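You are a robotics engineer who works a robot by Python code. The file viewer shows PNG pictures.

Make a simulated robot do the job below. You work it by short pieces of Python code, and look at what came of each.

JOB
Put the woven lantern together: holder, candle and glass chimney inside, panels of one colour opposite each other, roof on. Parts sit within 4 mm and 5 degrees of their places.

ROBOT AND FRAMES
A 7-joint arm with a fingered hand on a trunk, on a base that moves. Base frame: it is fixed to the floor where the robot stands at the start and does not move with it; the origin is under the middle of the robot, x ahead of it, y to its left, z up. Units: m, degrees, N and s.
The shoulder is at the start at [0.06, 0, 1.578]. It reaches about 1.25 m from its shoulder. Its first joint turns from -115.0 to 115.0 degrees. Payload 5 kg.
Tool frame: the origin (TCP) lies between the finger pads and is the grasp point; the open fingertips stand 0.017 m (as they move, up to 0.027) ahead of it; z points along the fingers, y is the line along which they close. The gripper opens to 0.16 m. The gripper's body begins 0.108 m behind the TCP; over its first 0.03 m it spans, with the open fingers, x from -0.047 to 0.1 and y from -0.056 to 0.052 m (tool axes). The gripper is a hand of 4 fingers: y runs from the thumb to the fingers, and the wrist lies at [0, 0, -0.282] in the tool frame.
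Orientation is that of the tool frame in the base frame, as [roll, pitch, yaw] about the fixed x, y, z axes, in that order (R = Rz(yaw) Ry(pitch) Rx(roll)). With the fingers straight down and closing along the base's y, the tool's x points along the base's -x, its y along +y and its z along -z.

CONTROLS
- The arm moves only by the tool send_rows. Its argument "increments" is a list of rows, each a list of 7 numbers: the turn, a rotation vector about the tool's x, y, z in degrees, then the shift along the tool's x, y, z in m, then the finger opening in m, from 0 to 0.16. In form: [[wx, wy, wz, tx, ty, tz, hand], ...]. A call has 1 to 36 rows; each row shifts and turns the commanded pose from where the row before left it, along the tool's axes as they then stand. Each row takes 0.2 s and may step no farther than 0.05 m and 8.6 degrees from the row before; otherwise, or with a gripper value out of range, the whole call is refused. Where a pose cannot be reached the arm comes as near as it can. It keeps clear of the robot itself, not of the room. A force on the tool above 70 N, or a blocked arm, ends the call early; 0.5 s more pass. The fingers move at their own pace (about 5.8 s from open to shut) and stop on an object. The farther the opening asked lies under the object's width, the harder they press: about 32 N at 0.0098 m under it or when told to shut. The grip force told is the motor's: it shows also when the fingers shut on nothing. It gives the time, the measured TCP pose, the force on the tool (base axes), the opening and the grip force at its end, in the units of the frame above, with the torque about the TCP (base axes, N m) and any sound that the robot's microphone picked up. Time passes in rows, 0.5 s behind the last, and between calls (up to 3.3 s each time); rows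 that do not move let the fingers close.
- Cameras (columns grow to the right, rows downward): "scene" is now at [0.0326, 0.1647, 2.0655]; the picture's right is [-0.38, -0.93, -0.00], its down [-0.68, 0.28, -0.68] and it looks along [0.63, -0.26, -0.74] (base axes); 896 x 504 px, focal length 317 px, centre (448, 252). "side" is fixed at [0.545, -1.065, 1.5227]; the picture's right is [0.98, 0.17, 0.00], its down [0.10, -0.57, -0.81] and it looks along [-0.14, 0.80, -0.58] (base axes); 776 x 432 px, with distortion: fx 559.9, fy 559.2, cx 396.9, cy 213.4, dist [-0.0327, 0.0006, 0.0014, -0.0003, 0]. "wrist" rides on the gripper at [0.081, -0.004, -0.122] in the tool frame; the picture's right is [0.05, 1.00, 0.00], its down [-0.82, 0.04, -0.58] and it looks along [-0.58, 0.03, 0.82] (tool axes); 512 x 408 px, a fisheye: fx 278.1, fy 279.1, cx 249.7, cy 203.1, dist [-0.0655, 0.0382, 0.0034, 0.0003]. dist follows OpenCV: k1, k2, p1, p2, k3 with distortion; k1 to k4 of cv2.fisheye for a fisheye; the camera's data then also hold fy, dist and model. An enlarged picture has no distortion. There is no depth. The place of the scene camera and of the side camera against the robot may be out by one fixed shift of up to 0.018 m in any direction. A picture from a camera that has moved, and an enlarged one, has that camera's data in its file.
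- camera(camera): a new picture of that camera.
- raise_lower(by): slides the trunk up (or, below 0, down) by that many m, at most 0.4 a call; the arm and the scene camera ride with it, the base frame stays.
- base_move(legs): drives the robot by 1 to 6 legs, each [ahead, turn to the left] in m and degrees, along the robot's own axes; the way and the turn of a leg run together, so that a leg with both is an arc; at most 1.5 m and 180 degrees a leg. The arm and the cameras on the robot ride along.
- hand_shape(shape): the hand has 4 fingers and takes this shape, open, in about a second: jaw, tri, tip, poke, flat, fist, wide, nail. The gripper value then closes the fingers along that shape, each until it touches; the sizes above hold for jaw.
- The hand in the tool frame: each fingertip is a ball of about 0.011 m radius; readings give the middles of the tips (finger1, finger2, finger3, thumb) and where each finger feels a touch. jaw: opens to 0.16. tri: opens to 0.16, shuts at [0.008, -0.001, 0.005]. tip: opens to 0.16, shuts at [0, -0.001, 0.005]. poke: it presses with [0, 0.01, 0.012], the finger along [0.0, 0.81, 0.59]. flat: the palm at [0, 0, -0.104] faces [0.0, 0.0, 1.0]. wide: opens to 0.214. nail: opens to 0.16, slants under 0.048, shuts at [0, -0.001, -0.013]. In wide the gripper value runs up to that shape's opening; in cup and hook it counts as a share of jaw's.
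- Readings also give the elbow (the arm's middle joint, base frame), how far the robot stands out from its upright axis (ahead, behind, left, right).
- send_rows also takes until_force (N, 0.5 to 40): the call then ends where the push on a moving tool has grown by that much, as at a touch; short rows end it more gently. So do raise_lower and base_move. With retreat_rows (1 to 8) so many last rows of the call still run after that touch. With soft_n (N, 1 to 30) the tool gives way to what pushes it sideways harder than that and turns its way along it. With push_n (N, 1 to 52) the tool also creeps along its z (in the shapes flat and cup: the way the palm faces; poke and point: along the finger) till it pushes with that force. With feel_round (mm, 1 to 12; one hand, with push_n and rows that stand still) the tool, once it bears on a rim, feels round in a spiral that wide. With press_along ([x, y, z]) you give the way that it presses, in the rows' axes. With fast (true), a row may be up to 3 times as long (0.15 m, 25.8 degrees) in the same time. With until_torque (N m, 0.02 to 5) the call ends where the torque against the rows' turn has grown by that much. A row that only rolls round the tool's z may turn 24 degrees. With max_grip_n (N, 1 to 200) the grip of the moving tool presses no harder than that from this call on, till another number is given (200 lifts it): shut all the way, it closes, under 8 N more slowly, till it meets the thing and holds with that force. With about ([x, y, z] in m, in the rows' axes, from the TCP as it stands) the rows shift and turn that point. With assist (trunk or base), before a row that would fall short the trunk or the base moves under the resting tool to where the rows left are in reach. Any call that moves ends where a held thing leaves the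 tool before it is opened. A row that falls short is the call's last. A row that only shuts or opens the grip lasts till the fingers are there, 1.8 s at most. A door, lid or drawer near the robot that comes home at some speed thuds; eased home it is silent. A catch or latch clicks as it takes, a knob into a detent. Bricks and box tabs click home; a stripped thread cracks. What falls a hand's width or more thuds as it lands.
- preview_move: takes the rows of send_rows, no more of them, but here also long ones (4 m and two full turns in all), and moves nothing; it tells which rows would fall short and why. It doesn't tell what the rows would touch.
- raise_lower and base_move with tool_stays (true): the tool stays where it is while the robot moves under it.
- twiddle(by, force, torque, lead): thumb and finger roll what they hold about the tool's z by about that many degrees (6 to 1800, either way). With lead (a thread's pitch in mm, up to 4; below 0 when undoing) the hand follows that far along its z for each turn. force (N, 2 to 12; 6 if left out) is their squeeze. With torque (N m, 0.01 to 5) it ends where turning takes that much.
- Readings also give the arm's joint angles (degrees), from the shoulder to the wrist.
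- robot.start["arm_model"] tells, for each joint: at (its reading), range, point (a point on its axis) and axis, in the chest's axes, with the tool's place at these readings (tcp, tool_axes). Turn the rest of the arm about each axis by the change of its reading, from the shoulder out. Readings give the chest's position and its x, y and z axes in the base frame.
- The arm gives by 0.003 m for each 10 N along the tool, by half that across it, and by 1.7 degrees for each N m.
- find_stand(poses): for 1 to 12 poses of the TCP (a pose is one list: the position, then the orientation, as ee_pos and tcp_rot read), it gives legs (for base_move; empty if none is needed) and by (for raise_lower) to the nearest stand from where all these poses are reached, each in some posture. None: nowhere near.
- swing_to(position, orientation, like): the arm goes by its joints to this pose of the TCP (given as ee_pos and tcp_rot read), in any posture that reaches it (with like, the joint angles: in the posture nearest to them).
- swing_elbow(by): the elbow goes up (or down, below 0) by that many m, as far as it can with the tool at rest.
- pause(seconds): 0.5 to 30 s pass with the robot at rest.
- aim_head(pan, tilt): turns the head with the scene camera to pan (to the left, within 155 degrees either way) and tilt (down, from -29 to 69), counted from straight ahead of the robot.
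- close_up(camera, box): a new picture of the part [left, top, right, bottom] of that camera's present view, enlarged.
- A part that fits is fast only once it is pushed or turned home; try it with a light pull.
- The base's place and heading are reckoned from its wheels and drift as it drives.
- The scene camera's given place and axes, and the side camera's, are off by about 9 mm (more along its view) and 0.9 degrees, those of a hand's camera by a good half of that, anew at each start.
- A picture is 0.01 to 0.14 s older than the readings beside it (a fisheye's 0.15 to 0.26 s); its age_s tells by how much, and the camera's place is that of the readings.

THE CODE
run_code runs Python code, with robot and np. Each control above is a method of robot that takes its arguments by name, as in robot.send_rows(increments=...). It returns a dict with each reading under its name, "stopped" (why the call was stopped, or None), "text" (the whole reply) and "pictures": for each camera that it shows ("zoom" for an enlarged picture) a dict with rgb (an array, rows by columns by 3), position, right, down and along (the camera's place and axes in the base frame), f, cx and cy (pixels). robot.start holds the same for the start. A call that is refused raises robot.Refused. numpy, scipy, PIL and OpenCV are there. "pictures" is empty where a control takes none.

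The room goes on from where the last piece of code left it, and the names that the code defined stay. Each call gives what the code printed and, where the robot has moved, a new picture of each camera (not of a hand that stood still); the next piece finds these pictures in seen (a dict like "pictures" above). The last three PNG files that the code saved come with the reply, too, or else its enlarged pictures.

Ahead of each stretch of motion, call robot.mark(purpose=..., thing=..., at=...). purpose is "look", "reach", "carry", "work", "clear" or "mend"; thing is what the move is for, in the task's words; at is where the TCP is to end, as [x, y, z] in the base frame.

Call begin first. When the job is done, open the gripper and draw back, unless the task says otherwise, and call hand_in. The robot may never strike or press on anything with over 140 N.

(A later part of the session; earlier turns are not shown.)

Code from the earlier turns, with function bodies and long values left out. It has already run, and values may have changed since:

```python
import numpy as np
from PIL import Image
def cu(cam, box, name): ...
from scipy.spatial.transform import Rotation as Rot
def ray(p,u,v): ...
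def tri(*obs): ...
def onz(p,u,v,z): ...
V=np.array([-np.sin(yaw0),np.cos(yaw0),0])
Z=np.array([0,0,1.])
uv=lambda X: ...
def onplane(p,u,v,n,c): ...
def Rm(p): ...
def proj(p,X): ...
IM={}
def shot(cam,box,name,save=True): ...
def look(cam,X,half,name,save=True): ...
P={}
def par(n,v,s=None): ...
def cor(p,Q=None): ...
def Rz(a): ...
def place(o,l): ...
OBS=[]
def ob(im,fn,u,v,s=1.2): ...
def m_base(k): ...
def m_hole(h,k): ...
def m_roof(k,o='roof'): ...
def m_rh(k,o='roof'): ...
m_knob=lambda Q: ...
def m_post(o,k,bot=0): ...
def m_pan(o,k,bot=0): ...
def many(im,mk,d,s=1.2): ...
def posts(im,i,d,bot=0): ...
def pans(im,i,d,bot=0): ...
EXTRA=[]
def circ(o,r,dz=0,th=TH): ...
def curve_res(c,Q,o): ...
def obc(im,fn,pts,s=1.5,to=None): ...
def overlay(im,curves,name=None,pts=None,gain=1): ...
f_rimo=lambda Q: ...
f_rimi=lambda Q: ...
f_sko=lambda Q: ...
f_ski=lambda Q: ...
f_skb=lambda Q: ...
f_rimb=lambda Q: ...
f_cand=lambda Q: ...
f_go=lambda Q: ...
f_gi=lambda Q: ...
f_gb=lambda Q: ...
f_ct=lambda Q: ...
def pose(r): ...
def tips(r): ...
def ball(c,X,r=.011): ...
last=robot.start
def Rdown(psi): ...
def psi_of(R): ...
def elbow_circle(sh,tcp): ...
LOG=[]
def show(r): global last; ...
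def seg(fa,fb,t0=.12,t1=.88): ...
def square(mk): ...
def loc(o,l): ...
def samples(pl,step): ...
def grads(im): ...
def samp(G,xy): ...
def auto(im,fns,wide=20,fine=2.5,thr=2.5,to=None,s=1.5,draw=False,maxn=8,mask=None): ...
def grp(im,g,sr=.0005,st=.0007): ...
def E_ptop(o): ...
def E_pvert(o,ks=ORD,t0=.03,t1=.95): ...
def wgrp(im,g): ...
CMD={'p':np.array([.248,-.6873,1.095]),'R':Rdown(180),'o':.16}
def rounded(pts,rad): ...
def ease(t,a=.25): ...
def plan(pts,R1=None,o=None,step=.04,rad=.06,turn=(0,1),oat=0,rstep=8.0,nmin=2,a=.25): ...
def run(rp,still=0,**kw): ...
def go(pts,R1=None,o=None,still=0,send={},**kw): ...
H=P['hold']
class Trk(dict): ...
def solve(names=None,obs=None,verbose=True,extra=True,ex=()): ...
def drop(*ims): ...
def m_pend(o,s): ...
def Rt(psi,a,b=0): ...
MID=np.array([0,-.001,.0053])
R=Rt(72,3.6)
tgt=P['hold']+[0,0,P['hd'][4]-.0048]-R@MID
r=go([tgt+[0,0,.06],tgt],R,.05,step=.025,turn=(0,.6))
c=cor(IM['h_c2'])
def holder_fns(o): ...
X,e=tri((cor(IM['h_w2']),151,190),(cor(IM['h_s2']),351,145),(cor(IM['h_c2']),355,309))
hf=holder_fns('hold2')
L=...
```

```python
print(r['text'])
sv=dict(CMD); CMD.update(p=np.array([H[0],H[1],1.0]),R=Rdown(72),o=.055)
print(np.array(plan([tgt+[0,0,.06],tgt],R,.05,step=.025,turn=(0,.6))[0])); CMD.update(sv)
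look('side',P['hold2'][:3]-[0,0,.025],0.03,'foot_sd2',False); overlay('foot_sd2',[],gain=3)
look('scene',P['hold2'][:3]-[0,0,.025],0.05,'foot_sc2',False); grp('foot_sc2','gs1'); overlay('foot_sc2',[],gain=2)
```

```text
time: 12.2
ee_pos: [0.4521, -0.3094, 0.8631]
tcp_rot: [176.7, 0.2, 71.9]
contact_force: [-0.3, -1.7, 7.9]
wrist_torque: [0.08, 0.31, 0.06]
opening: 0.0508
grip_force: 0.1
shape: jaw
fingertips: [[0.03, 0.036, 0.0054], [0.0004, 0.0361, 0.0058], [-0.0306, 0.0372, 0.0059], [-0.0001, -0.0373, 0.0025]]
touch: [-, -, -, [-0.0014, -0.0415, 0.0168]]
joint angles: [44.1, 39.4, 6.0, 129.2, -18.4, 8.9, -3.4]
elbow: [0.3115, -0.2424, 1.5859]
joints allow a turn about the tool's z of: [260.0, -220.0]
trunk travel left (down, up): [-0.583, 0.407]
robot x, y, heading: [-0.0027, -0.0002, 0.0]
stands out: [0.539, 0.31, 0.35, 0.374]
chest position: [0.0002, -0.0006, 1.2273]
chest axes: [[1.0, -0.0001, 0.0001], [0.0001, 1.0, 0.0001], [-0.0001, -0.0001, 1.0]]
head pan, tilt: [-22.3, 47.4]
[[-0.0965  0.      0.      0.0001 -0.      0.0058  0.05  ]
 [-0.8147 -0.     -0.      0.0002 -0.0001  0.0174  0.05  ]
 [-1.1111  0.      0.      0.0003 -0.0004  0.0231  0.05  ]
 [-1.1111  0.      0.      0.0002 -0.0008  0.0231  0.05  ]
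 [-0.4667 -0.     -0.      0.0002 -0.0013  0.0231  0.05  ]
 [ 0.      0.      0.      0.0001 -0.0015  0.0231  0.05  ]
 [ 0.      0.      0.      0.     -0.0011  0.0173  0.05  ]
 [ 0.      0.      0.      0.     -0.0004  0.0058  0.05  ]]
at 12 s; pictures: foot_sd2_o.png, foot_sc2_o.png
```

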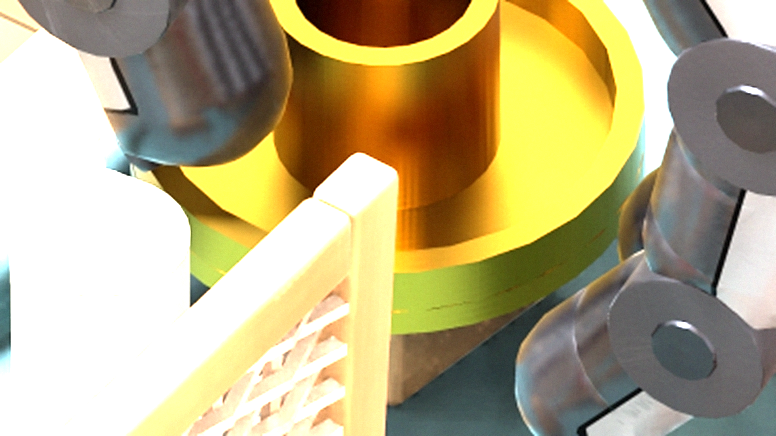

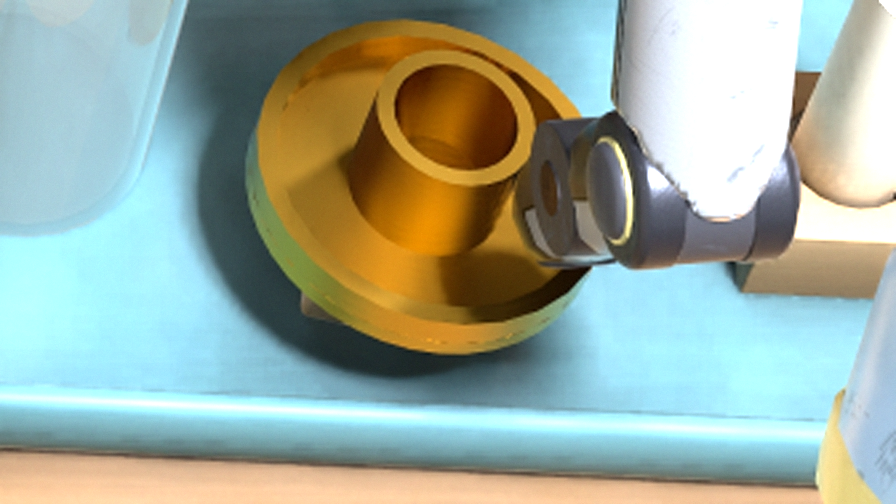

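```python
Rn=np.array([[0.05,1,0],[-.82,.04,-.58],[-.58,.03,.82]]).T; u_,_,vt=np.linalg.svd(Rn); Rn=u_@vt
par('mount',[0,0,0,.081,-.004,-.122],[.003]*3+[.0003]*3)
GIM={};GRD={}
def tcp_of(g,Q=None):
    Q=Q or P; p=GIM[g]; R0=Rm(p);u_,_,vt=np.linalg.svd(R0);e=Q[g];m=Q['mount']
    R=Rot.from_rotvec(e[:3]).as_matrix()@(u_@vt)@(Rn@Rot.from_rotvec(m[:3]).as_matrix()).T
    return np.array(p['position'])+e[3:]-R@m[3:],R
GEX={}
def tie(g,im,r):
    GIM[g]=IM[im];GRD[g]=r;pr,Rr=pose(r)
    def f(Q):
        p,R=tcp_of(g,Q); return np.r_[(p-pr)/.0007,Rot.from_matrix(R@Rr.T).as_rotvec()/.002]
    GEX[g]=f;EXTRA.append(f)
def m_tip(g,i): return lambda Q:(lambda p,R:p+R@np.array(GRD[g]['fingertips'][i]))(*tcp_of(g,Q))
tie('g0','pA_w',robot.start);tie('g1','pA_w2',LOG[0]);tie('g2','h_w1',LOG[1]);tie('g3','h_w2',LOG[2])
OBS+=L
drop('f_sd','t_sd','f_sc','f_w','t_w'); wgrp('f_w','g0');wgrp('t_w','g0')
for im,d in dict(f_sd={0:(205,196),1:(363,215),2:(520,234)},t_sd={3:(364,228)},f_sc={2:(302,112),1:(409,234),0:(521,364)},f_w={0:(216,138),1:(168,255),2:(127,349)},t_w={3:(284,262)}).items():
    for i,(u,v) in d.items(): ob(im,m_tip('g0',i),u,v,12)
for im,d in dict(h_s2={3:(258,182),2:(456,334)},h_c2={0:(256,121),1:(378,115)},h_w2={0:(378,153),1:(359,253),2:(344,333)}).items():
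    for i,(u,v) in d.items(): ob(im,m_tip('g3',i),u,v,8)
EXTRA.append(lambda Q:(lambda p,R:((p+R@np.array([-.0014,-.0415,.0168]))[2]-(Q['hold2'][2]-.0013))/.001)(*tcp_of('g3',Q)))
solve(verbose=['c_scene','c_side','c_wrist','mount','base','hold','hold2','cand','chim','post1','g0','g1','g2','g3'])
h=P['hold2'][:3]+[.0009,.0012,0]
robot.mark(purpose='mend',thing='holder',at=[float(h[0]),float(h[1]),0.867])
p0=CMD['p'];R=CMD['R']
r=go([p0+[0,0,.012]-R[:,1]*.005,[h[0],h[1],.882]],step=.01,rad=.008)
```

```text
{'base_sc': 0.37, 'base_sc2': 0.15, 'base_sd': 0.47, 'c_w1': 0.1, 'chim_sd': 0.33, 'f_sc': 0.14, 'f_sd': 0.32, 'f_w': 0.53, 'h_c2': 0.1, 'h_s2': 0.14, 'h_w1': 0.08, 'h_w2': 0.13, 'hold_sc': 0.4, 'hold_sc2': 0.07, 'hold_sd': 0.38, 'pA_w': 0.38, 'pA_w2': 0.4, 'pB_w': 0.33, 'pB_w2': 0.33, 'p_sd': 0.63, 'p_w1': 0.68, 'panA_sc': 0.33, 'panB_sc': 0.47, 'pan_sd': 0.48, 'post_sc2': 0.15, 'r_w1': 0.31, 'roof_sc': 0.5, 'roof_sc2': 0.13, 't_sd': 0.43, 't_w': 0.38, 'z4': 0.48, 'z5': 0.59, 'z6': 0.4, 'z9': 0.48}
c_scene [ 0.003   0.0111  0.0031 -0.0014  0.0042  0.0085] +- [0.001  0.002  0.002  0.0022 0.0017 0.0023]
c_side [ 0.0063 -0.0002  0.0003  0.0029  0.0048  0.0071] +- [0.0012 0.0022 0.0017 0.0016 0.0012 0.0015]
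c_wrist [-0.0087  0.0017  0.0038  0.0069  0.0027 -0.0054] +- [0.002  0.0025 0.0026 0.0009 0.0007 0.0009]
base [ 0.699  -0.0007  0.8296 -0.4477] +- [0.0015 0.0011 0.001  0.0027]
post1 [ 0.3054 -0.6009  1.0013 -0.4403  0.0003 -0.0004] +- [0.0005 0.0006 0.0008 0.0077 0.0019 0.0021]
hold [ 0.4525 -0.31    0.8432] +- [0.0007 0.0006 0.0009]
cand [ 0.4167 -0.3697  0.8906] +- [0.0006 0.0005 0.0008]
chim [ 0.5015 -0.2272  0.9327] +- [0.0009 0.0007 0.0009]
g0 [-0.0012 -0.0013  0.0004 -0.0002 -0.0006  0.    ] +- [0.0017 0.0016 0.0015 0.0005 0.0005 0.0005]
g1 [ 0.0018  0.0006 -0.0007  0.0002  0.0003  0.0003] +- [0.0018 0.0016 0.0015 0.0005 0.0005 0.0005]
g2 [-0.0004  0.0012  0.0006  0.0004 -0.     -0.0002] +- [0.0016 0.0017 0.0015 0.0005 0.0005 0.0005]
g3 [-0.0001 -0.0016 -0.0017  0.0008 -0.0008  0.0006] +- [0.0016 0.0018 0.0017 0.0005 0.0005 0.0005]
hold2 [ 0.4395 -0.283   0.8437  0.      0.034  -0.0272] +- [0.0008 0.0006 0.0009 0.0001 0.0048 0.0055]
mount [ 0.0003  0.0003 -0.0013  0.0811 -0.0041 -0.122 ] +- [0.0014 0.0015 0.0015 0.0003 0.0003 0.0003]
stopped: None
 t 13.9 pos [ 0.4413 -0.2799  0.8818] psi 71.90 lean [ 3.39 -1.21] F [-0.4, 0.2, -0.2] T [-0.01, -0.01, 0.03] open 0.0486 grip 0.0
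 tips [[0.03, 0.036, 0.0054], [0.0004, 0.0361, 0.0058], [-0.0306, 0.0372, 0.0059], [0.0006, -0.038, 0.0054]] q [42.3, 35.8, 5.8, 133.4, -17.5, 7.7, -2.2] elbow uvz [ 0.368 -0.069  1.609]
  joints allow a turn about the tool's z of : [260.0, -220.0]
 rows 6 read-cmd mm [ 0.9  1.9 -0.2]
at 14 s; pictures: scene, wrist, side
```

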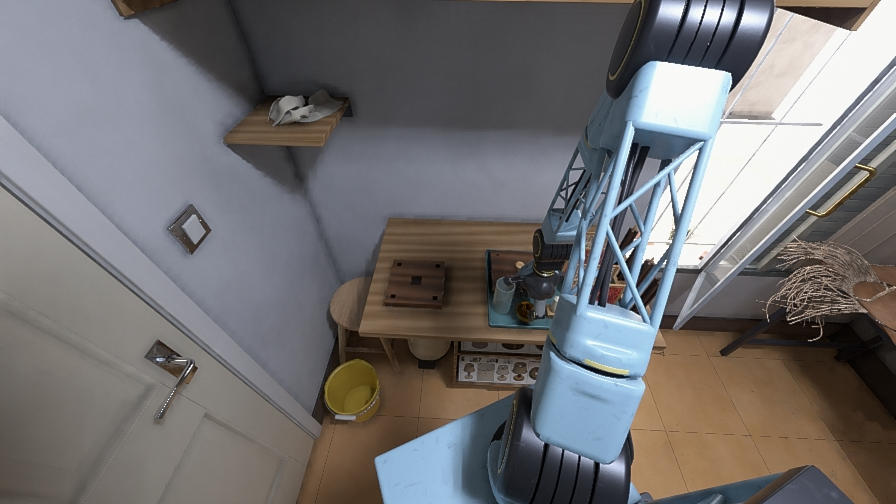

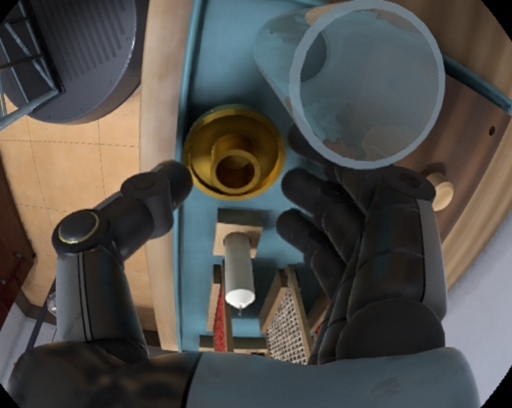

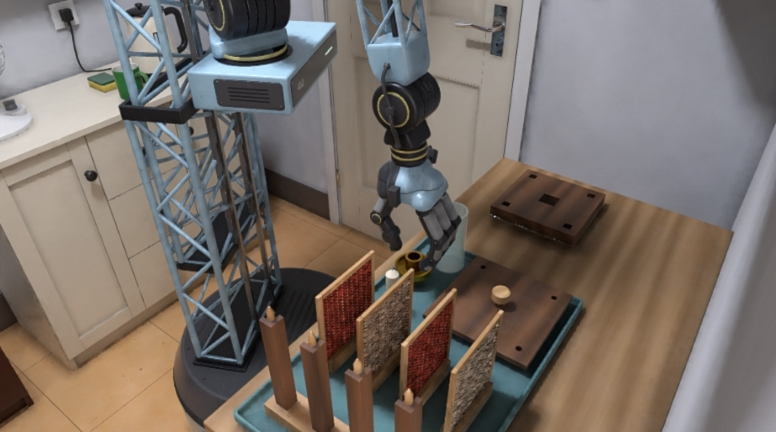

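```python
GN=[3]
def newg():
    GN[0]+=1; return f'g{GN[0]}'
def wl(X,half,name,g,save=False):
    look('wrist',X,half,name,save); wgrp(name,g)
    if g not in GIM: tie(g,name,last)
def sl_(X,half,name,save=False): look('side',X,half,name,save)
def cl(X,half,name,save=False): look('scene',X,half,name,save); grp(name,'gs1')
g=newg(); par('hold3',h); par('chim2',P['chim']); hf=holder_fns('hold3')
wl(h+[0,0,.01],.06,'h_w3',g); wl(P['chim'],.033,'c_w3',g); wl(P['cand'],.03,'k_w3',g); sl_(h+[.02,0,.03],.075,'h_s3'); cl(h+V*.04+Z*.03,.085,'h_c3')
f_go2=lambda Q:circ(Q['chim2'],Q['gd'][0]); f_gi2=lambda Q:circ(Q['chim2'],Q['gd'][1])
for it in range(2):
    L=[];w=14 if it==0 else 2
    for im in ('h_w3','h_s3','h_c3'): auto(im,[hf['rimo'],hf['sko'],hf['ski']],wide=w,to=L,draw=(it==1 and im!='h_c3'))
    for im in ('c_w3','h_s3','h_c3'): auto(im,[f_go2,f_gi2],wide=w,to=L)
    auto('k_w3',[f_cand],wide=w,to=L)
    solve(['hold3','chim2',g],L,extra=False,ex=[GEX[g]],verbose=it==1)
print('chimney moved mm',(P['chim2']-P['chim'])*1000); p,R=tcp_of(g); print('tcp-cmd',(p-CMD['p'])*1000,np.degrees(Rot.from_matrix(R@CMD['R'].T).as_rotvec()))
sl_(P['hold3']-[0,0,.03],0.022,'foot_sd3'); overlay('foot_sd3',[],gain=3)
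```

```text
h_w3 shift [-4. -1.] pts 195 / 221
h_s3 shift [1. 4.] pts 121 / 155
h_c3 shift [ 2. -1.] pts 138 / 178
c_w3 shift [-4. -3.] pts 197 / 201
h_s3 shift [-2.  2.] pts 22 / 66
h_c3 shift [0. 0.] pts 108 / 130
k_w3 shift [-13.  -4.] pts 55 / 68
h_w3 shift [0. 0.] pts 199 / 221
h_s3 shift [1. 0.] pts 124 / 155
h_c3 shift [0. 0.] pts 138 / 177
c_w3 shift [0. 0.] pts 200 / 202
h_s3 shift [-1.  1.] pts 20 / 67
h_c3 shift [-1.  0.] pts 109 / 131
k_w3 shift [0. 1.] pts 56 / 69
{'c_w3': 0.07, 'h_c3': 0.1, 'h_s3': 0.32, 'h_w3': 0.09, 'k_w3': 0.18}
hold3 [ 0.4407 -0.2829  0.8432] +- [0.0001 0.0001 0.0001]
chim2 [ 0.5014 -0.2273  0.9326] +- [0.0001 0.0001 0.0002]
g4 [-0.0011 -0.0005  0.0019  0.0011 -0.0012  0.0001] +- [0.0014 0.0014 0.0011 0.0002 0.0002 0.0002]
chimney moved mm [-0.0619 -0.1217 -0.0936]
tcp-cmd [ 0.7468  0.3442 -0.2072] [-0.1814  0.0042 -0.1019]
at 14 s; pictures: h_w3_o.png, h_s3_o.png, foot_sd3_o.png
```

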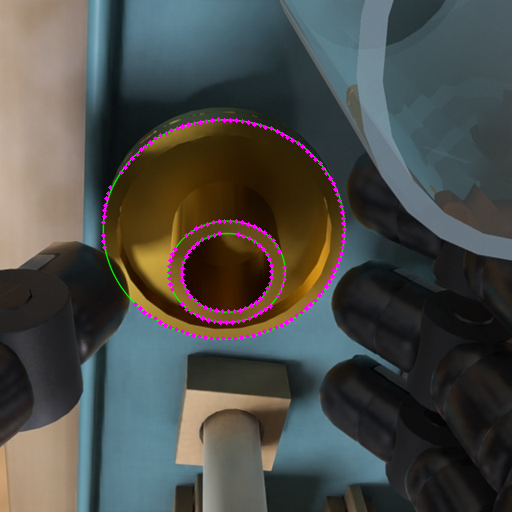

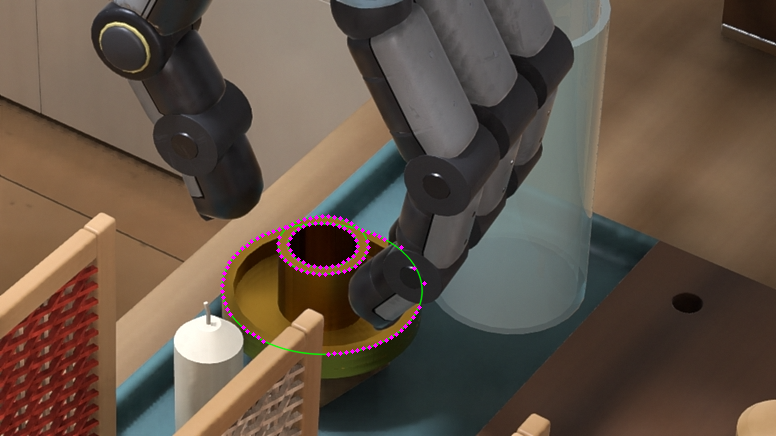

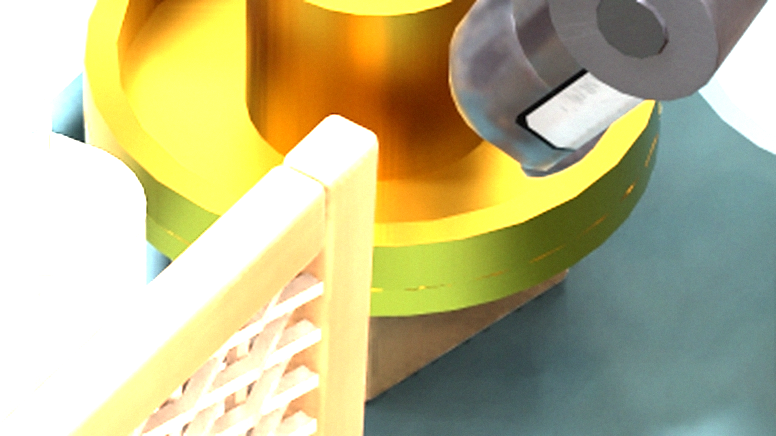

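```python
OBS+=L
zt=P['chim'][2]-P['gd'][2]; c=cor(IM['foot_sd3'])
F=[(onz(c,*px,zt)-P['hold3'])@Rz(P['base'][3])*1000 for px in [(367,404),(567,278)]];print(F,np.degrees(np.arctan2(*(F[1]-F[0])[1::-1]))-90,np.degrees(np.arctan2(*F[1][1::-1]))-45)
MID=np.array([0,0,.0053])
R=Rt(56,2.4); tgt=P['hold3']+[0,0,.0168]-R@MID-[.0005,.0002,0]
robot.mark(purpose='reach',thing='holder',at=tgt.tolist())
r=go([tgt],R,step=.008,rstep=6)
if not r['stopped'] and 'touch' not in r:
    r=robot.send_rows(increments=[[0,0,0,0,0,0,.025]],max_grip_n=20); CMD['o']=.025; show(r)
```

```text
[array([ 13.4964, -20.1151, -34.9424]), array([ 20.7558,  12.9236, -34.9424])] -12.392253624670388 -13.091611123223487
stopped: None
 t 15.1 pos [ 0.4414 -0.2832  0.8671] psi 55.90 lean [ 1.93 -1.43] F [-0.1, 0.2, -0.1] T [-0.02, -0.03, 0.0] open 0.0486 grip 0.1
 tips [[0.03, 0.036, 0.0054], [0.0004, 0.0361, 0.0058], [-0.0306, 0.0372, 0.0059], [0.0006, -0.038, 0.0054]] q [38.7, 38.0, 2.3, 132.0, -9.9, 7.8, 7.0] elbow uvz [ 0.388 -0.05   1.593]
  joints allow a turn about the tool's z of : [240.0, -240.0]
 rows 4 read-cmd mm [ 1.4 -0.2  1.8]
stopped: None
 t 16.6 pos [ 0.441  -0.2831  0.8668] psi 56.00 lean [ 1.88 -1.51] F [0.6, 0.1, 0.2] T [0.01, -0.01, 0.0] open 0.0258 grip 6.1
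 tips [[0.0295, 0.0192, 0.0047], [-0.0007, 0.0263, 0.0066], [-0.029, 0.02, 0.0047], [0.0006, -0.0237, 0.0029]] q [38.7, 38.0, 2.3, 132.1, -10.0, 7.7, 6.9] elbow uvz [ 0.388 -0.05   1.593]
  mean force : [0.03, 0.09, -0.1]
  touch : [None, [-0.0003, 0.0177, 0.0058], None, [0.0014, -0.0124, 0.0038]]
  joints allow a turn about the tool's z of : [240.0, -240.0]
at 17 s; pictures: scene, wrist, side
```

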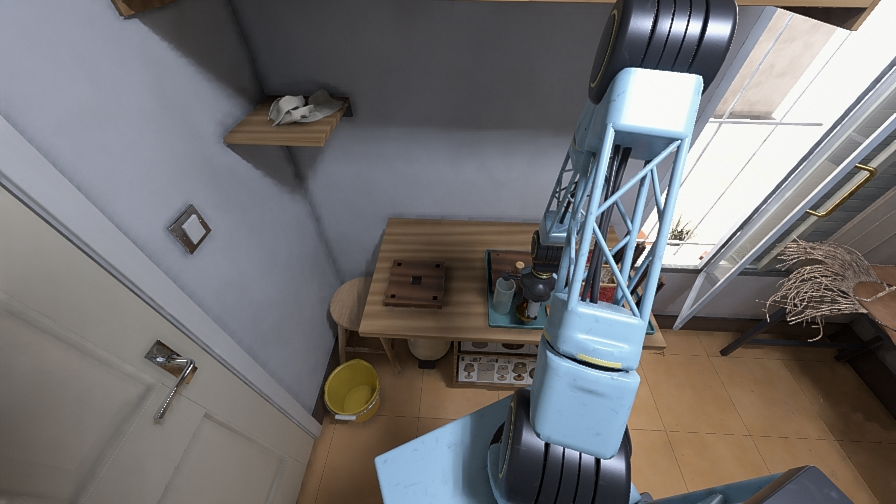

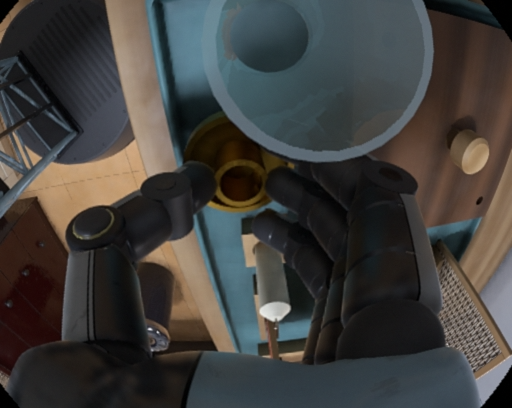

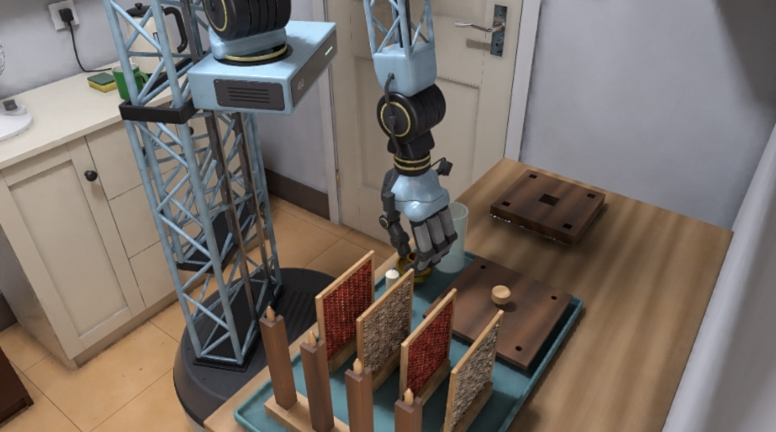

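```python
g=newg(); par('hold4',[*P['hold3'],0,0,0],[1,1,1,1e-4,.2,.2]); hf=holder_fns('hold4'); h=P['hold3']
wl(h+[0,0,.015],.045,'h_w4',g); wl(P['chim'],.035,'c_w4',g); wl(P['cand'],.03,'k_w4',g); sl_(h+[0,0,.01],.04,'h_s4'); cl(h+Z*.01,.05,'h_c4')
for it in range(2):
    L=[];w=16 if it==0 else 2
    for im in ('h_w4','h_s4','h_c4'): auto(im,[hf['rimo'],hf['sko'],hf['ski']],wide=w,to=L,draw=(it==1),fine=4 if it==0 else 2.5)
    auto('c_w4',[f_go,f_gi],wide=w,to=L); auto('k_w4',[f_cand],wide=w,to=L)
    solve(['hold4',g],L,extra=False,ex=[GEX[g]],verbose=it==1)
p,R=tcp_of(g); print('tcp-cmd',(p-CMD['p'])*1000,np.degrees(Rot.from_matrix(R@CMD['R'].T).as_rotvec()))
print('socket top in tool',R.T@(place(P['hold4'],[0,0,P['hd'][4]])-p))
```

```text
h_w4 shift [10.  5.] pts 170 / 300
h_s4 shift [12.  4.] pts 132 / 297
h_c4 shift [  2. -16.] pts 114 / 306
c_w4 shift [-4.  2.] pts 254 / 254
k_w4 shift [-4.  7.] pts 51 / 63
h_w4 shift [-1. -1.] pts 189 / 300
h_s4 shift [-1.  0.] pts 133 / 300
h_c4 shift [ 0. -1.] pts 109 / 304
c_w4 shift [0. 0.] pts 245 / 245
k_w4 shift [1. 1.] pts 50 / 63
{'c_w4': 0.09, 'h_c4': 0.27, 'h_s4': 0.19, 'h_w4': 0.15, 'k_w4': 0.27}
hold4 [ 0.4427 -0.2841  0.844  -0.      0.0295  0.0322] +- [0.0001 0.0001 0.0001 0.0001 0.0041 0.0054]
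g5 [-0.0009 -0.0001 -0.0011  0.0011 -0.     -0.0007] +- [0.0011 0.0014 0.0009 0.0002 0.0001 0.0002]
tcp-cmd [ 0.9274 -0.2241  1.    ] [-0.1176  0.0227  0.0192]
socket top in tool [0.0002 0.0026 0.0033]
at 17 s; pictures: h_w4_o.png, h_s4_o.png, h_c4_o.png
```

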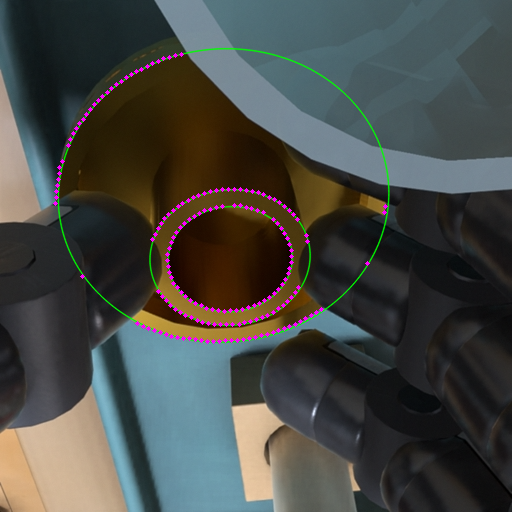

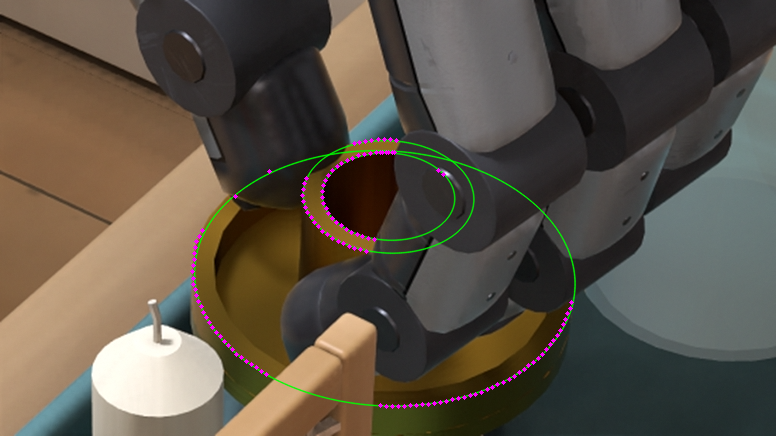

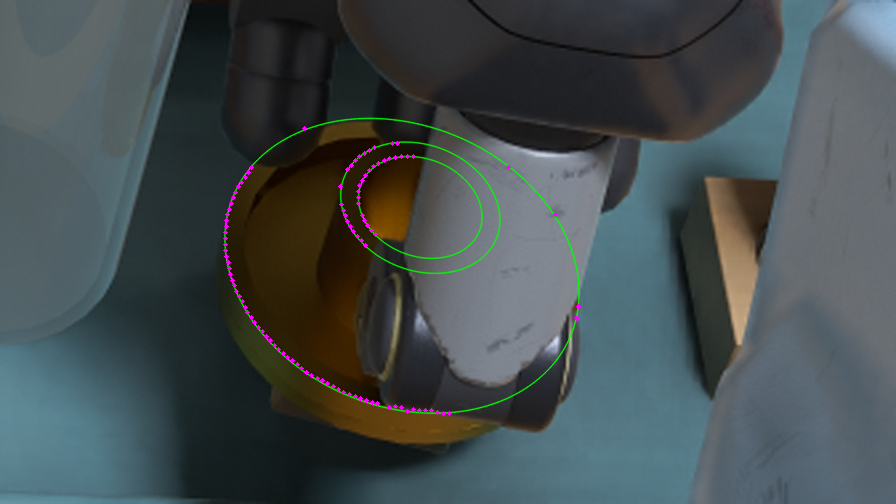

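```python
B=P['base']
robot.mark(purpose='carry',thing='holder',at=[float(B[0]),float(B[1]),0.864])
r=go([CMD['p']+[0,0,.035]],o=.021,step=.006)
def meas_holder(name,guess,tag,wide=16,refs=(),cams='wsc'):
    g=newg(); par(name,guess,[1,1,1,1e-4,.2,.2]); hf=holder_fns(name); h=np.array(guess[:3])
    wl(h+[0,0,.015],.045,'h_w'+tag,g); sl_(h-[0,0,.012],.05,'h_s'+tag); cl(h-Z*.012,.06,'h_c'+tag)
    for i,(X,hh,fns) in enumerate(refs): wl(X,hh,f'r{i}_w'+tag,g)
    for it in range(2):
        L=[];w=wide if it==0 else 2
        for k in cams: auto('h_'+k+tag,[hf['rimo'],hf['sko'],hf['ski']],wide=w,to=L,draw=(it==1),fine=4 if it==0 else 2.5)
        for i,(X,hh,fns) in enumerate(refs): auto(f'r{i}_w'+tag,fns,wide=w,to=L)
        solve([name,g],L,extra=False,ex=[GEX[g]],verbose=it==1)
    p,R=tcp_of(g); print('tcp-cmd',(p-CMD['p'])*1000,np.degrees(Rot.from_matrix(R@CMD['R'].T).as_rotvec()))
    print('socket top in tool',R.T@(place(P[name],[0,0,P['hd'][4]])-p)); return g,L
g,L=meas_holder('hold5',P['hold4']+[.001,-.001,.035,0,0,0],'5',refs=[(P['chim'],.035,[f_go,f_gi])])
```

```text
stopped: None
 t 18.7 pos [ 0.441  -0.2831  0.9001] psi 56.00 lean [ 1.88 -1.51] F [0.1, -0.4, -2.0] T [-0.01, 0.01, 0.01] open 0.0225 grip 5.2
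 tips [[0.0299, 0.0188, 0.0058], [-0.0007, 0.0263, 0.0066], [-0.03, 0.0209, 0.006], [-0.0003, -0.0248, 0.0036]] q [39.6, 33.6, 3.5, 132.9, -9.5, 11.4, 6.5] elbow uvz [ 0.358 -0.05   1.621]
  touch : [None, [-0.0007, 0.0172, 0.0076], None, [0.0023, -0.0136, 0.0052]]
  joints allow a turn about the tool's z of : [240.0, -240.0]
 rows 8 read-cmd mm [ 1.  -0.1 -0.2]
h_w5 shift [-16. -10.] pts 166 / 297
h_s5 shift [-8. -2.] pts 123 / 241
h_c5 shift [-9. 16.] pts 103 / 254
r0_w5 shift [-2.  2.] pts 312 / 324
h_w5 shift [1. 0.] pts 203 / 298
h_s5 shift [0. 0.] pts 126 / 238
h_c5 shift [0. 0.] pts 103 / 256
r0_w5 shift [0. 0.] pts 314 / 315
{'h_c5': 0.14, 'h_s5': 0.15, 'h_w5': 0.11, 'r0_w5': 0.09}
hold5 [ 0.4415 -0.2821  0.8765 -0.      0.0163  0.0183] +- [0.0001 0.0001 0.0001 0.0001 0.0045 0.0053]
g6 [-0.0016  0.0004 -0.0023  0.0007  0.0002 -0.0007] +- [0.0015 0.0015 0.0013 0.0002 0.0002 0.0002]
tcp-cmd [ 0.1399  1.5141 -0.0148] [-0.1134  0.16   -0.0079]
socket top in tool [0.0002 0.0018 0.0048]
at 19 s; pictures: scene, wrist, side, h_w5_o.png, h_s5_o.png, h_c5_o.png
```

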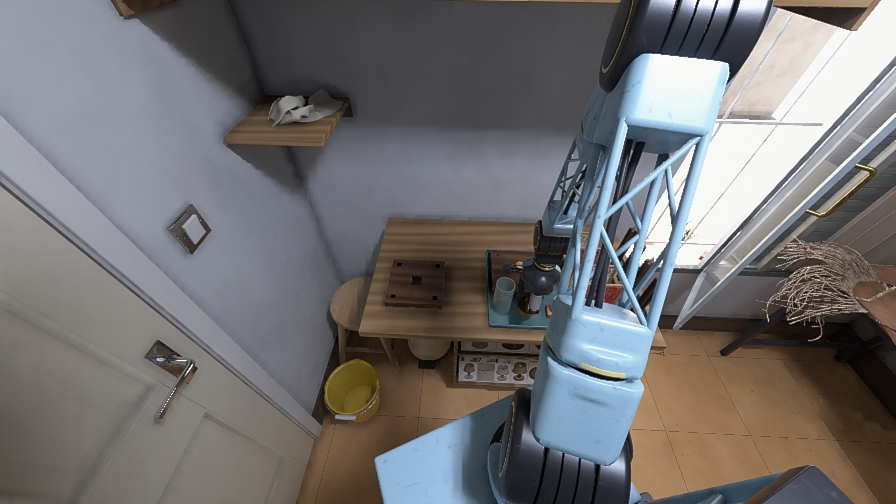

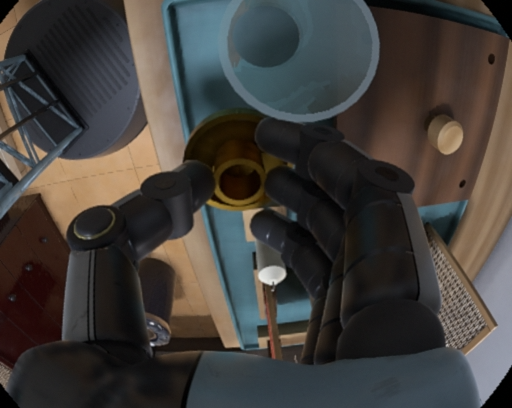

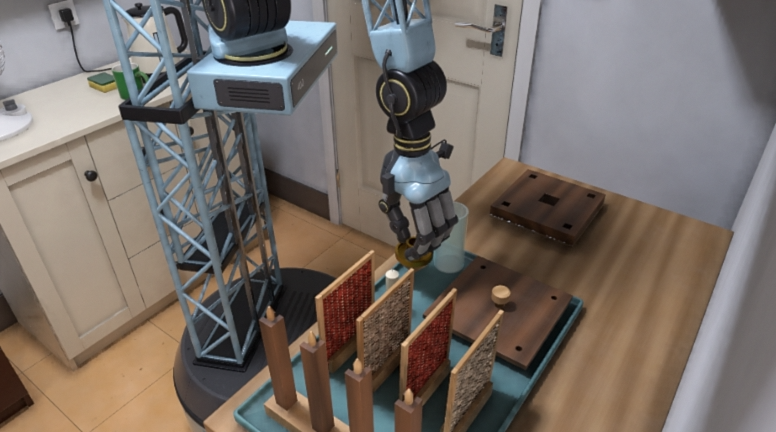

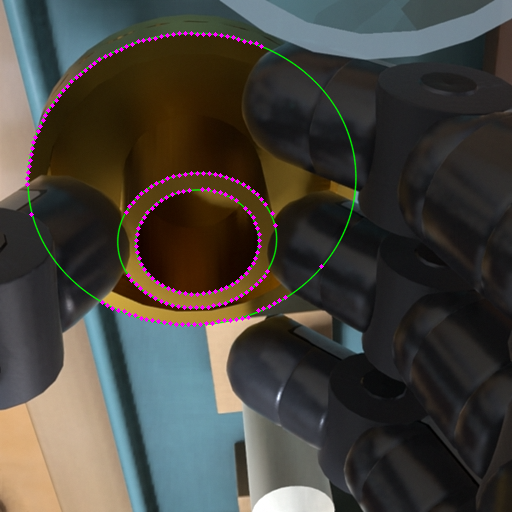

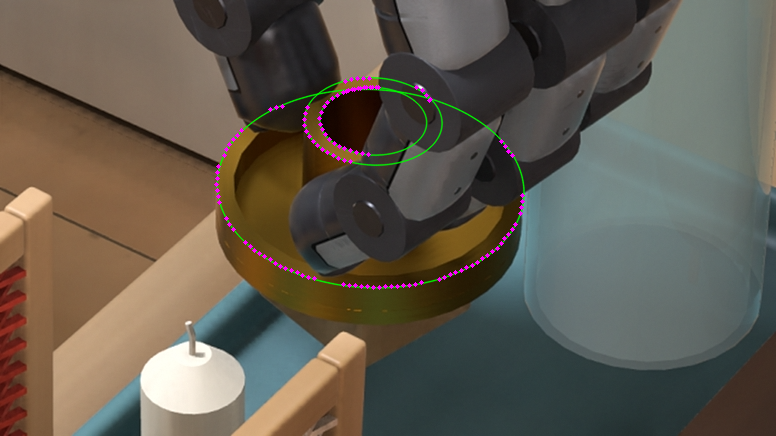

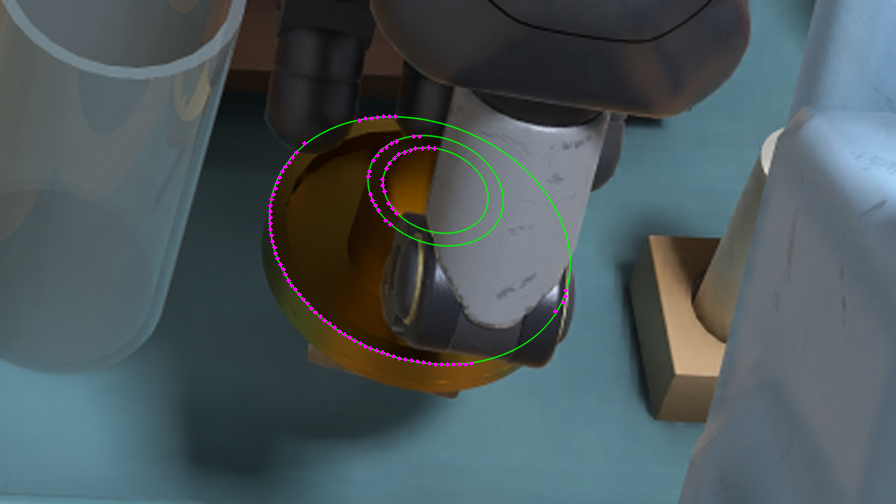

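```python
a=shot('wrist',[195,130,285,220],'tmpa',False)
r=robot.pause(seconds=1.5); show(r)
b=shot('wrist',[195,130,285,220],'tmpb',False)
g,L=meas_holder('hold6',P['hold5'],'6',wide=6,refs=[(P['chim'],.035,[f_go,f_gi])])
print((P['hold6']-P['hold5'])*1000)
```

```text
stopped: None
 t 20.2 pos [ 0.4411 -0.283   0.9   ] psi 56.00 lean [ 1.88 -1.51] F [-0.5, 0.2, -1.4] T [0.0, 0.05, 0.0] open 0.0222 grip 3.5
 tips [[0.0299, 0.0188, 0.0058], [-0.0003, 0.0244, 0.0071], [-0.03, 0.0209, 0.006], [0.0009, -0.0247, 0.0055]] q [39.6, 33.6, 3.5, 132.9, -9.5, 11.4, 6.5] elbow uvz [ 0.358 -0.05   1.621]
  mean force : [0.25, 0.16, -1.68]
  touch : [None, [-0.0011, 0.0169, 0.0067], None, [0.0025, -0.0139, 0.0053]]
h_w6 shift [-3.  1.] pts 205 / 300
h_s6 shift [-1.  0.] pts 134 / 239
h_c6 shift [-1.  3.] pts 103 / 256
r0_w6 shift [-2.  2.] pts 310 / 323
h_w6 shift [0. 0.] pts 205 / 300
h_s6 shift [ 0. -1.] pts 128 / 238
h_c6 shift [0. 0.] pts 107 / 258
r0_w6 shift [0. 0.] pts 319 / 321
{'h_c6': 0.17, 'h_s6': 0.18, 'h_w6': 0.09, 'r0_w6': 0.08}
hold6 [ 0.4412 -0.282   0.876  -0.      0.0048  0.0098] +- [0.0001 0.0001 0.0001 0.0001 0.0047 0.0052]
g7 [-0.0014  0.     -0.0018  0.0005  0.0002 -0.0007] +- [0.0015 0.0014 0.0013 0.0002 0.0002 0.0002]
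tcp-cmd [ 0.1456  1.5463 -0.2465] [-0.1     0.1423  0.0236]
socket top in tool [0.0002 0.0012 0.005 ]
[ -0.2825   0.1558  -0.5127  -0.     -11.5064  -8.4931]
at 20 s; pictures: scene, wrist, side, h_w6_o.png, h_s6_o.png, h_c6_o.png
```

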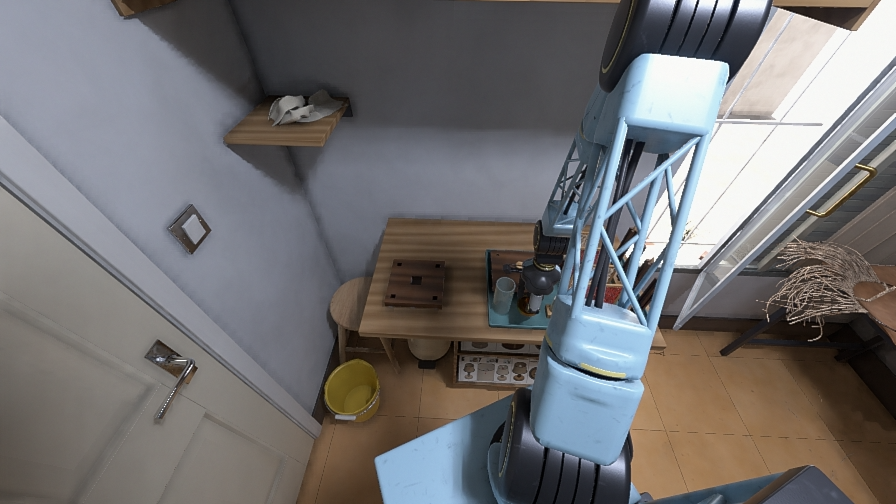

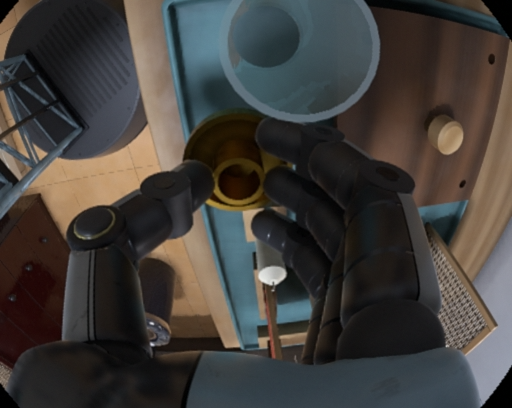

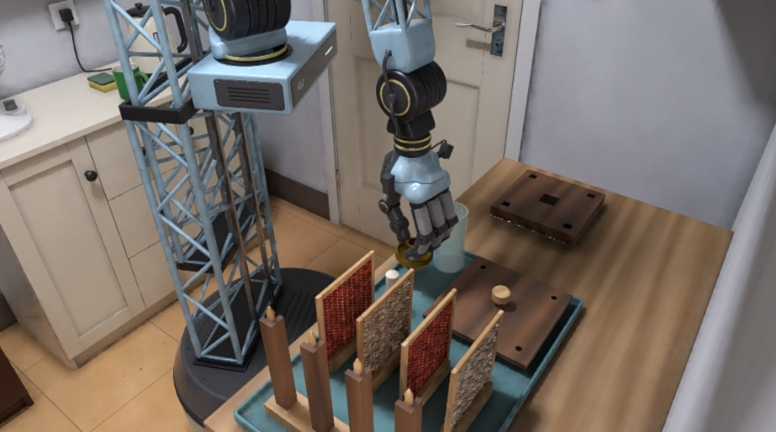

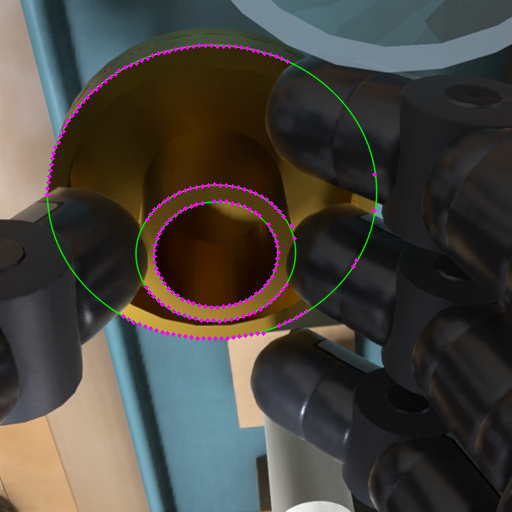

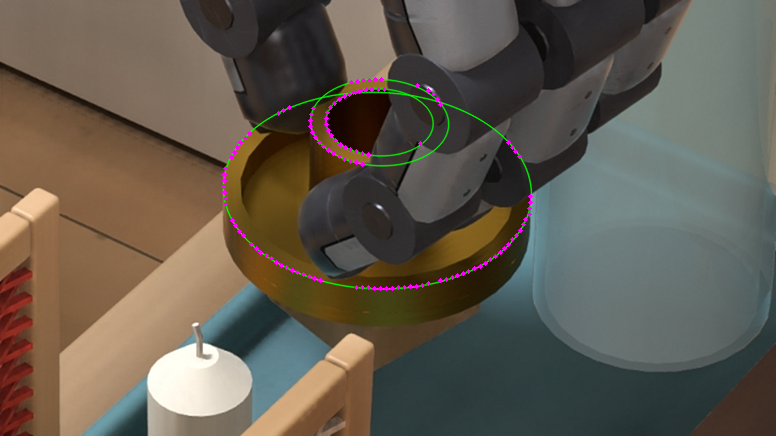

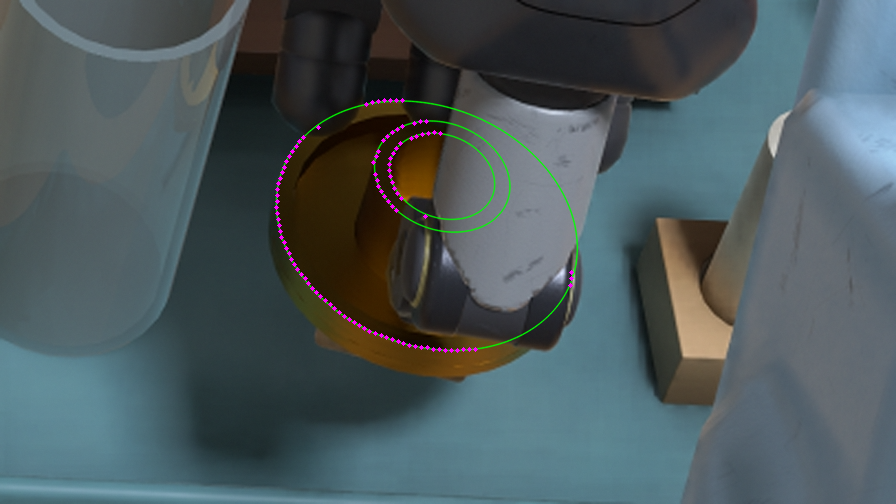

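```python
robot.mark(purpose='mend',thing='holder',at=(CMD['p']-[0,0,.038]).tolist())
r=go([CMD['p']-[0,0,.0345]],step=.009)
def grip(o,n=None,still=0):
    kw={} if n is None else dict(max_grip_n=n)
    r=robot.send_rows(increments=[[0,0,0,0,0,0,o]]*(1+still),**kw); CMD['o']=o; show(r); return r
r=grip(.037)
g,L=meas_holder('hold7',[*P['hold3'],0,0,0],'7',wide=16,refs=[(P['chim'],.035,[f_go,f_gi]),(P['cand'],.03,[f_cand])])
```

```text
stopped: None
 t 21.6 pos [ 0.4407 -0.2823  0.8661] psi 56.00 lean [ 1.88 -1.51] F [0.3, 1.3, 1.4] T [-0.04, 0.0, 0.0] open 0.0223 grip 4.0
 tips [[0.0299, 0.0188, 0.0058], [-0.0003, 0.0244, 0.0071], [-0.03, 0.0209, 0.006], [0.0009, -0.0247, 0.0055]] q [38.7, 38.0, 2.2, 132.2, -9.7, 7.7, 6.7] elbow uvz [ 0.39  -0.05   1.595]
  touch : [None, [-0.0014, 0.0158, 0.0074], None, [0.0017, -0.0147, 0.0055]]
  joints allow a turn about the tool's z of : [240.0, -240.0]
 rows 6 read-cmd mm [0.7 0.7 0.3]
stopped: None
 t 23.0 pos [ 0.441  -0.2844  0.8652] psi 56.00 lean [ 1.88 -1.51] F [0.1, 0.4, -1.3] T [0.0, 0.02, -0.02] open 0.037 grip 0.1
 tips [[0.0298, 0.0281, 0.0067], [0.0011, 0.0291, 0.007], [-0.0293, 0.0284, 0.0074], [0.0002, -0.0311, 0.0045]] q [38.7, 38.1, 2.2, 132.2, -9.8, 7.5, 6.7] elbow uvz [ 0.387 -0.054  1.596]
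  mean force : [-0.06, 0.32, 0.86]
  joints allow a turn about the tool's z of : [240.0, -240.0]
h_w7 shift [-3. -1.] pts 206 / 298
h_s7 shift [1. 2.] pts 128 / 239
h_c7 shift [ 1. -2.] pts 116 / 260
r0_w7 shift [-4. -1.] pts 182 / 260
r1_w7 shift [-9.  0.] pts 48 / 62
h_w7 shift [1. 0.] pts 205 / 300
h_s7 shift [0. 0.] pts 126 / 239
h_c7 shift [0. 0.] pts 105 / 260
r0_w7 shift [0. 0.] pts 251 / 251
r1_w7 shift [0. 1.] pts 49 / 62
{'h_c7': 0.15, 'h_s7': 0.11, 'h_w7': 0.07, 'r0_w7': 0.07, 'r1_w7': 0.18}
hold7 [ 0.4411 -0.2834  0.8431  0.     -0.0015 -0.    ] +- [0.0001 0.0001 0.0001 0.0001 0.0039 0.0046]
g8 [-0.0019 -0.0002  0.0005  0.0008 -0.0007 -0.0003] +- [0.0012 0.0013 0.0009 0.0002 0.0001 0.0002]
tcp-cmd [ 0.0138  0.0952 -0.502 ] [-0.0566  0.1166 -0.0117]
socket top in tool [0.0003 0.001  0.0031]
at 23 s; pictures: scene, wrist, side, h_w7_o.png, h_s7_o.png, h_c7_o.png
```

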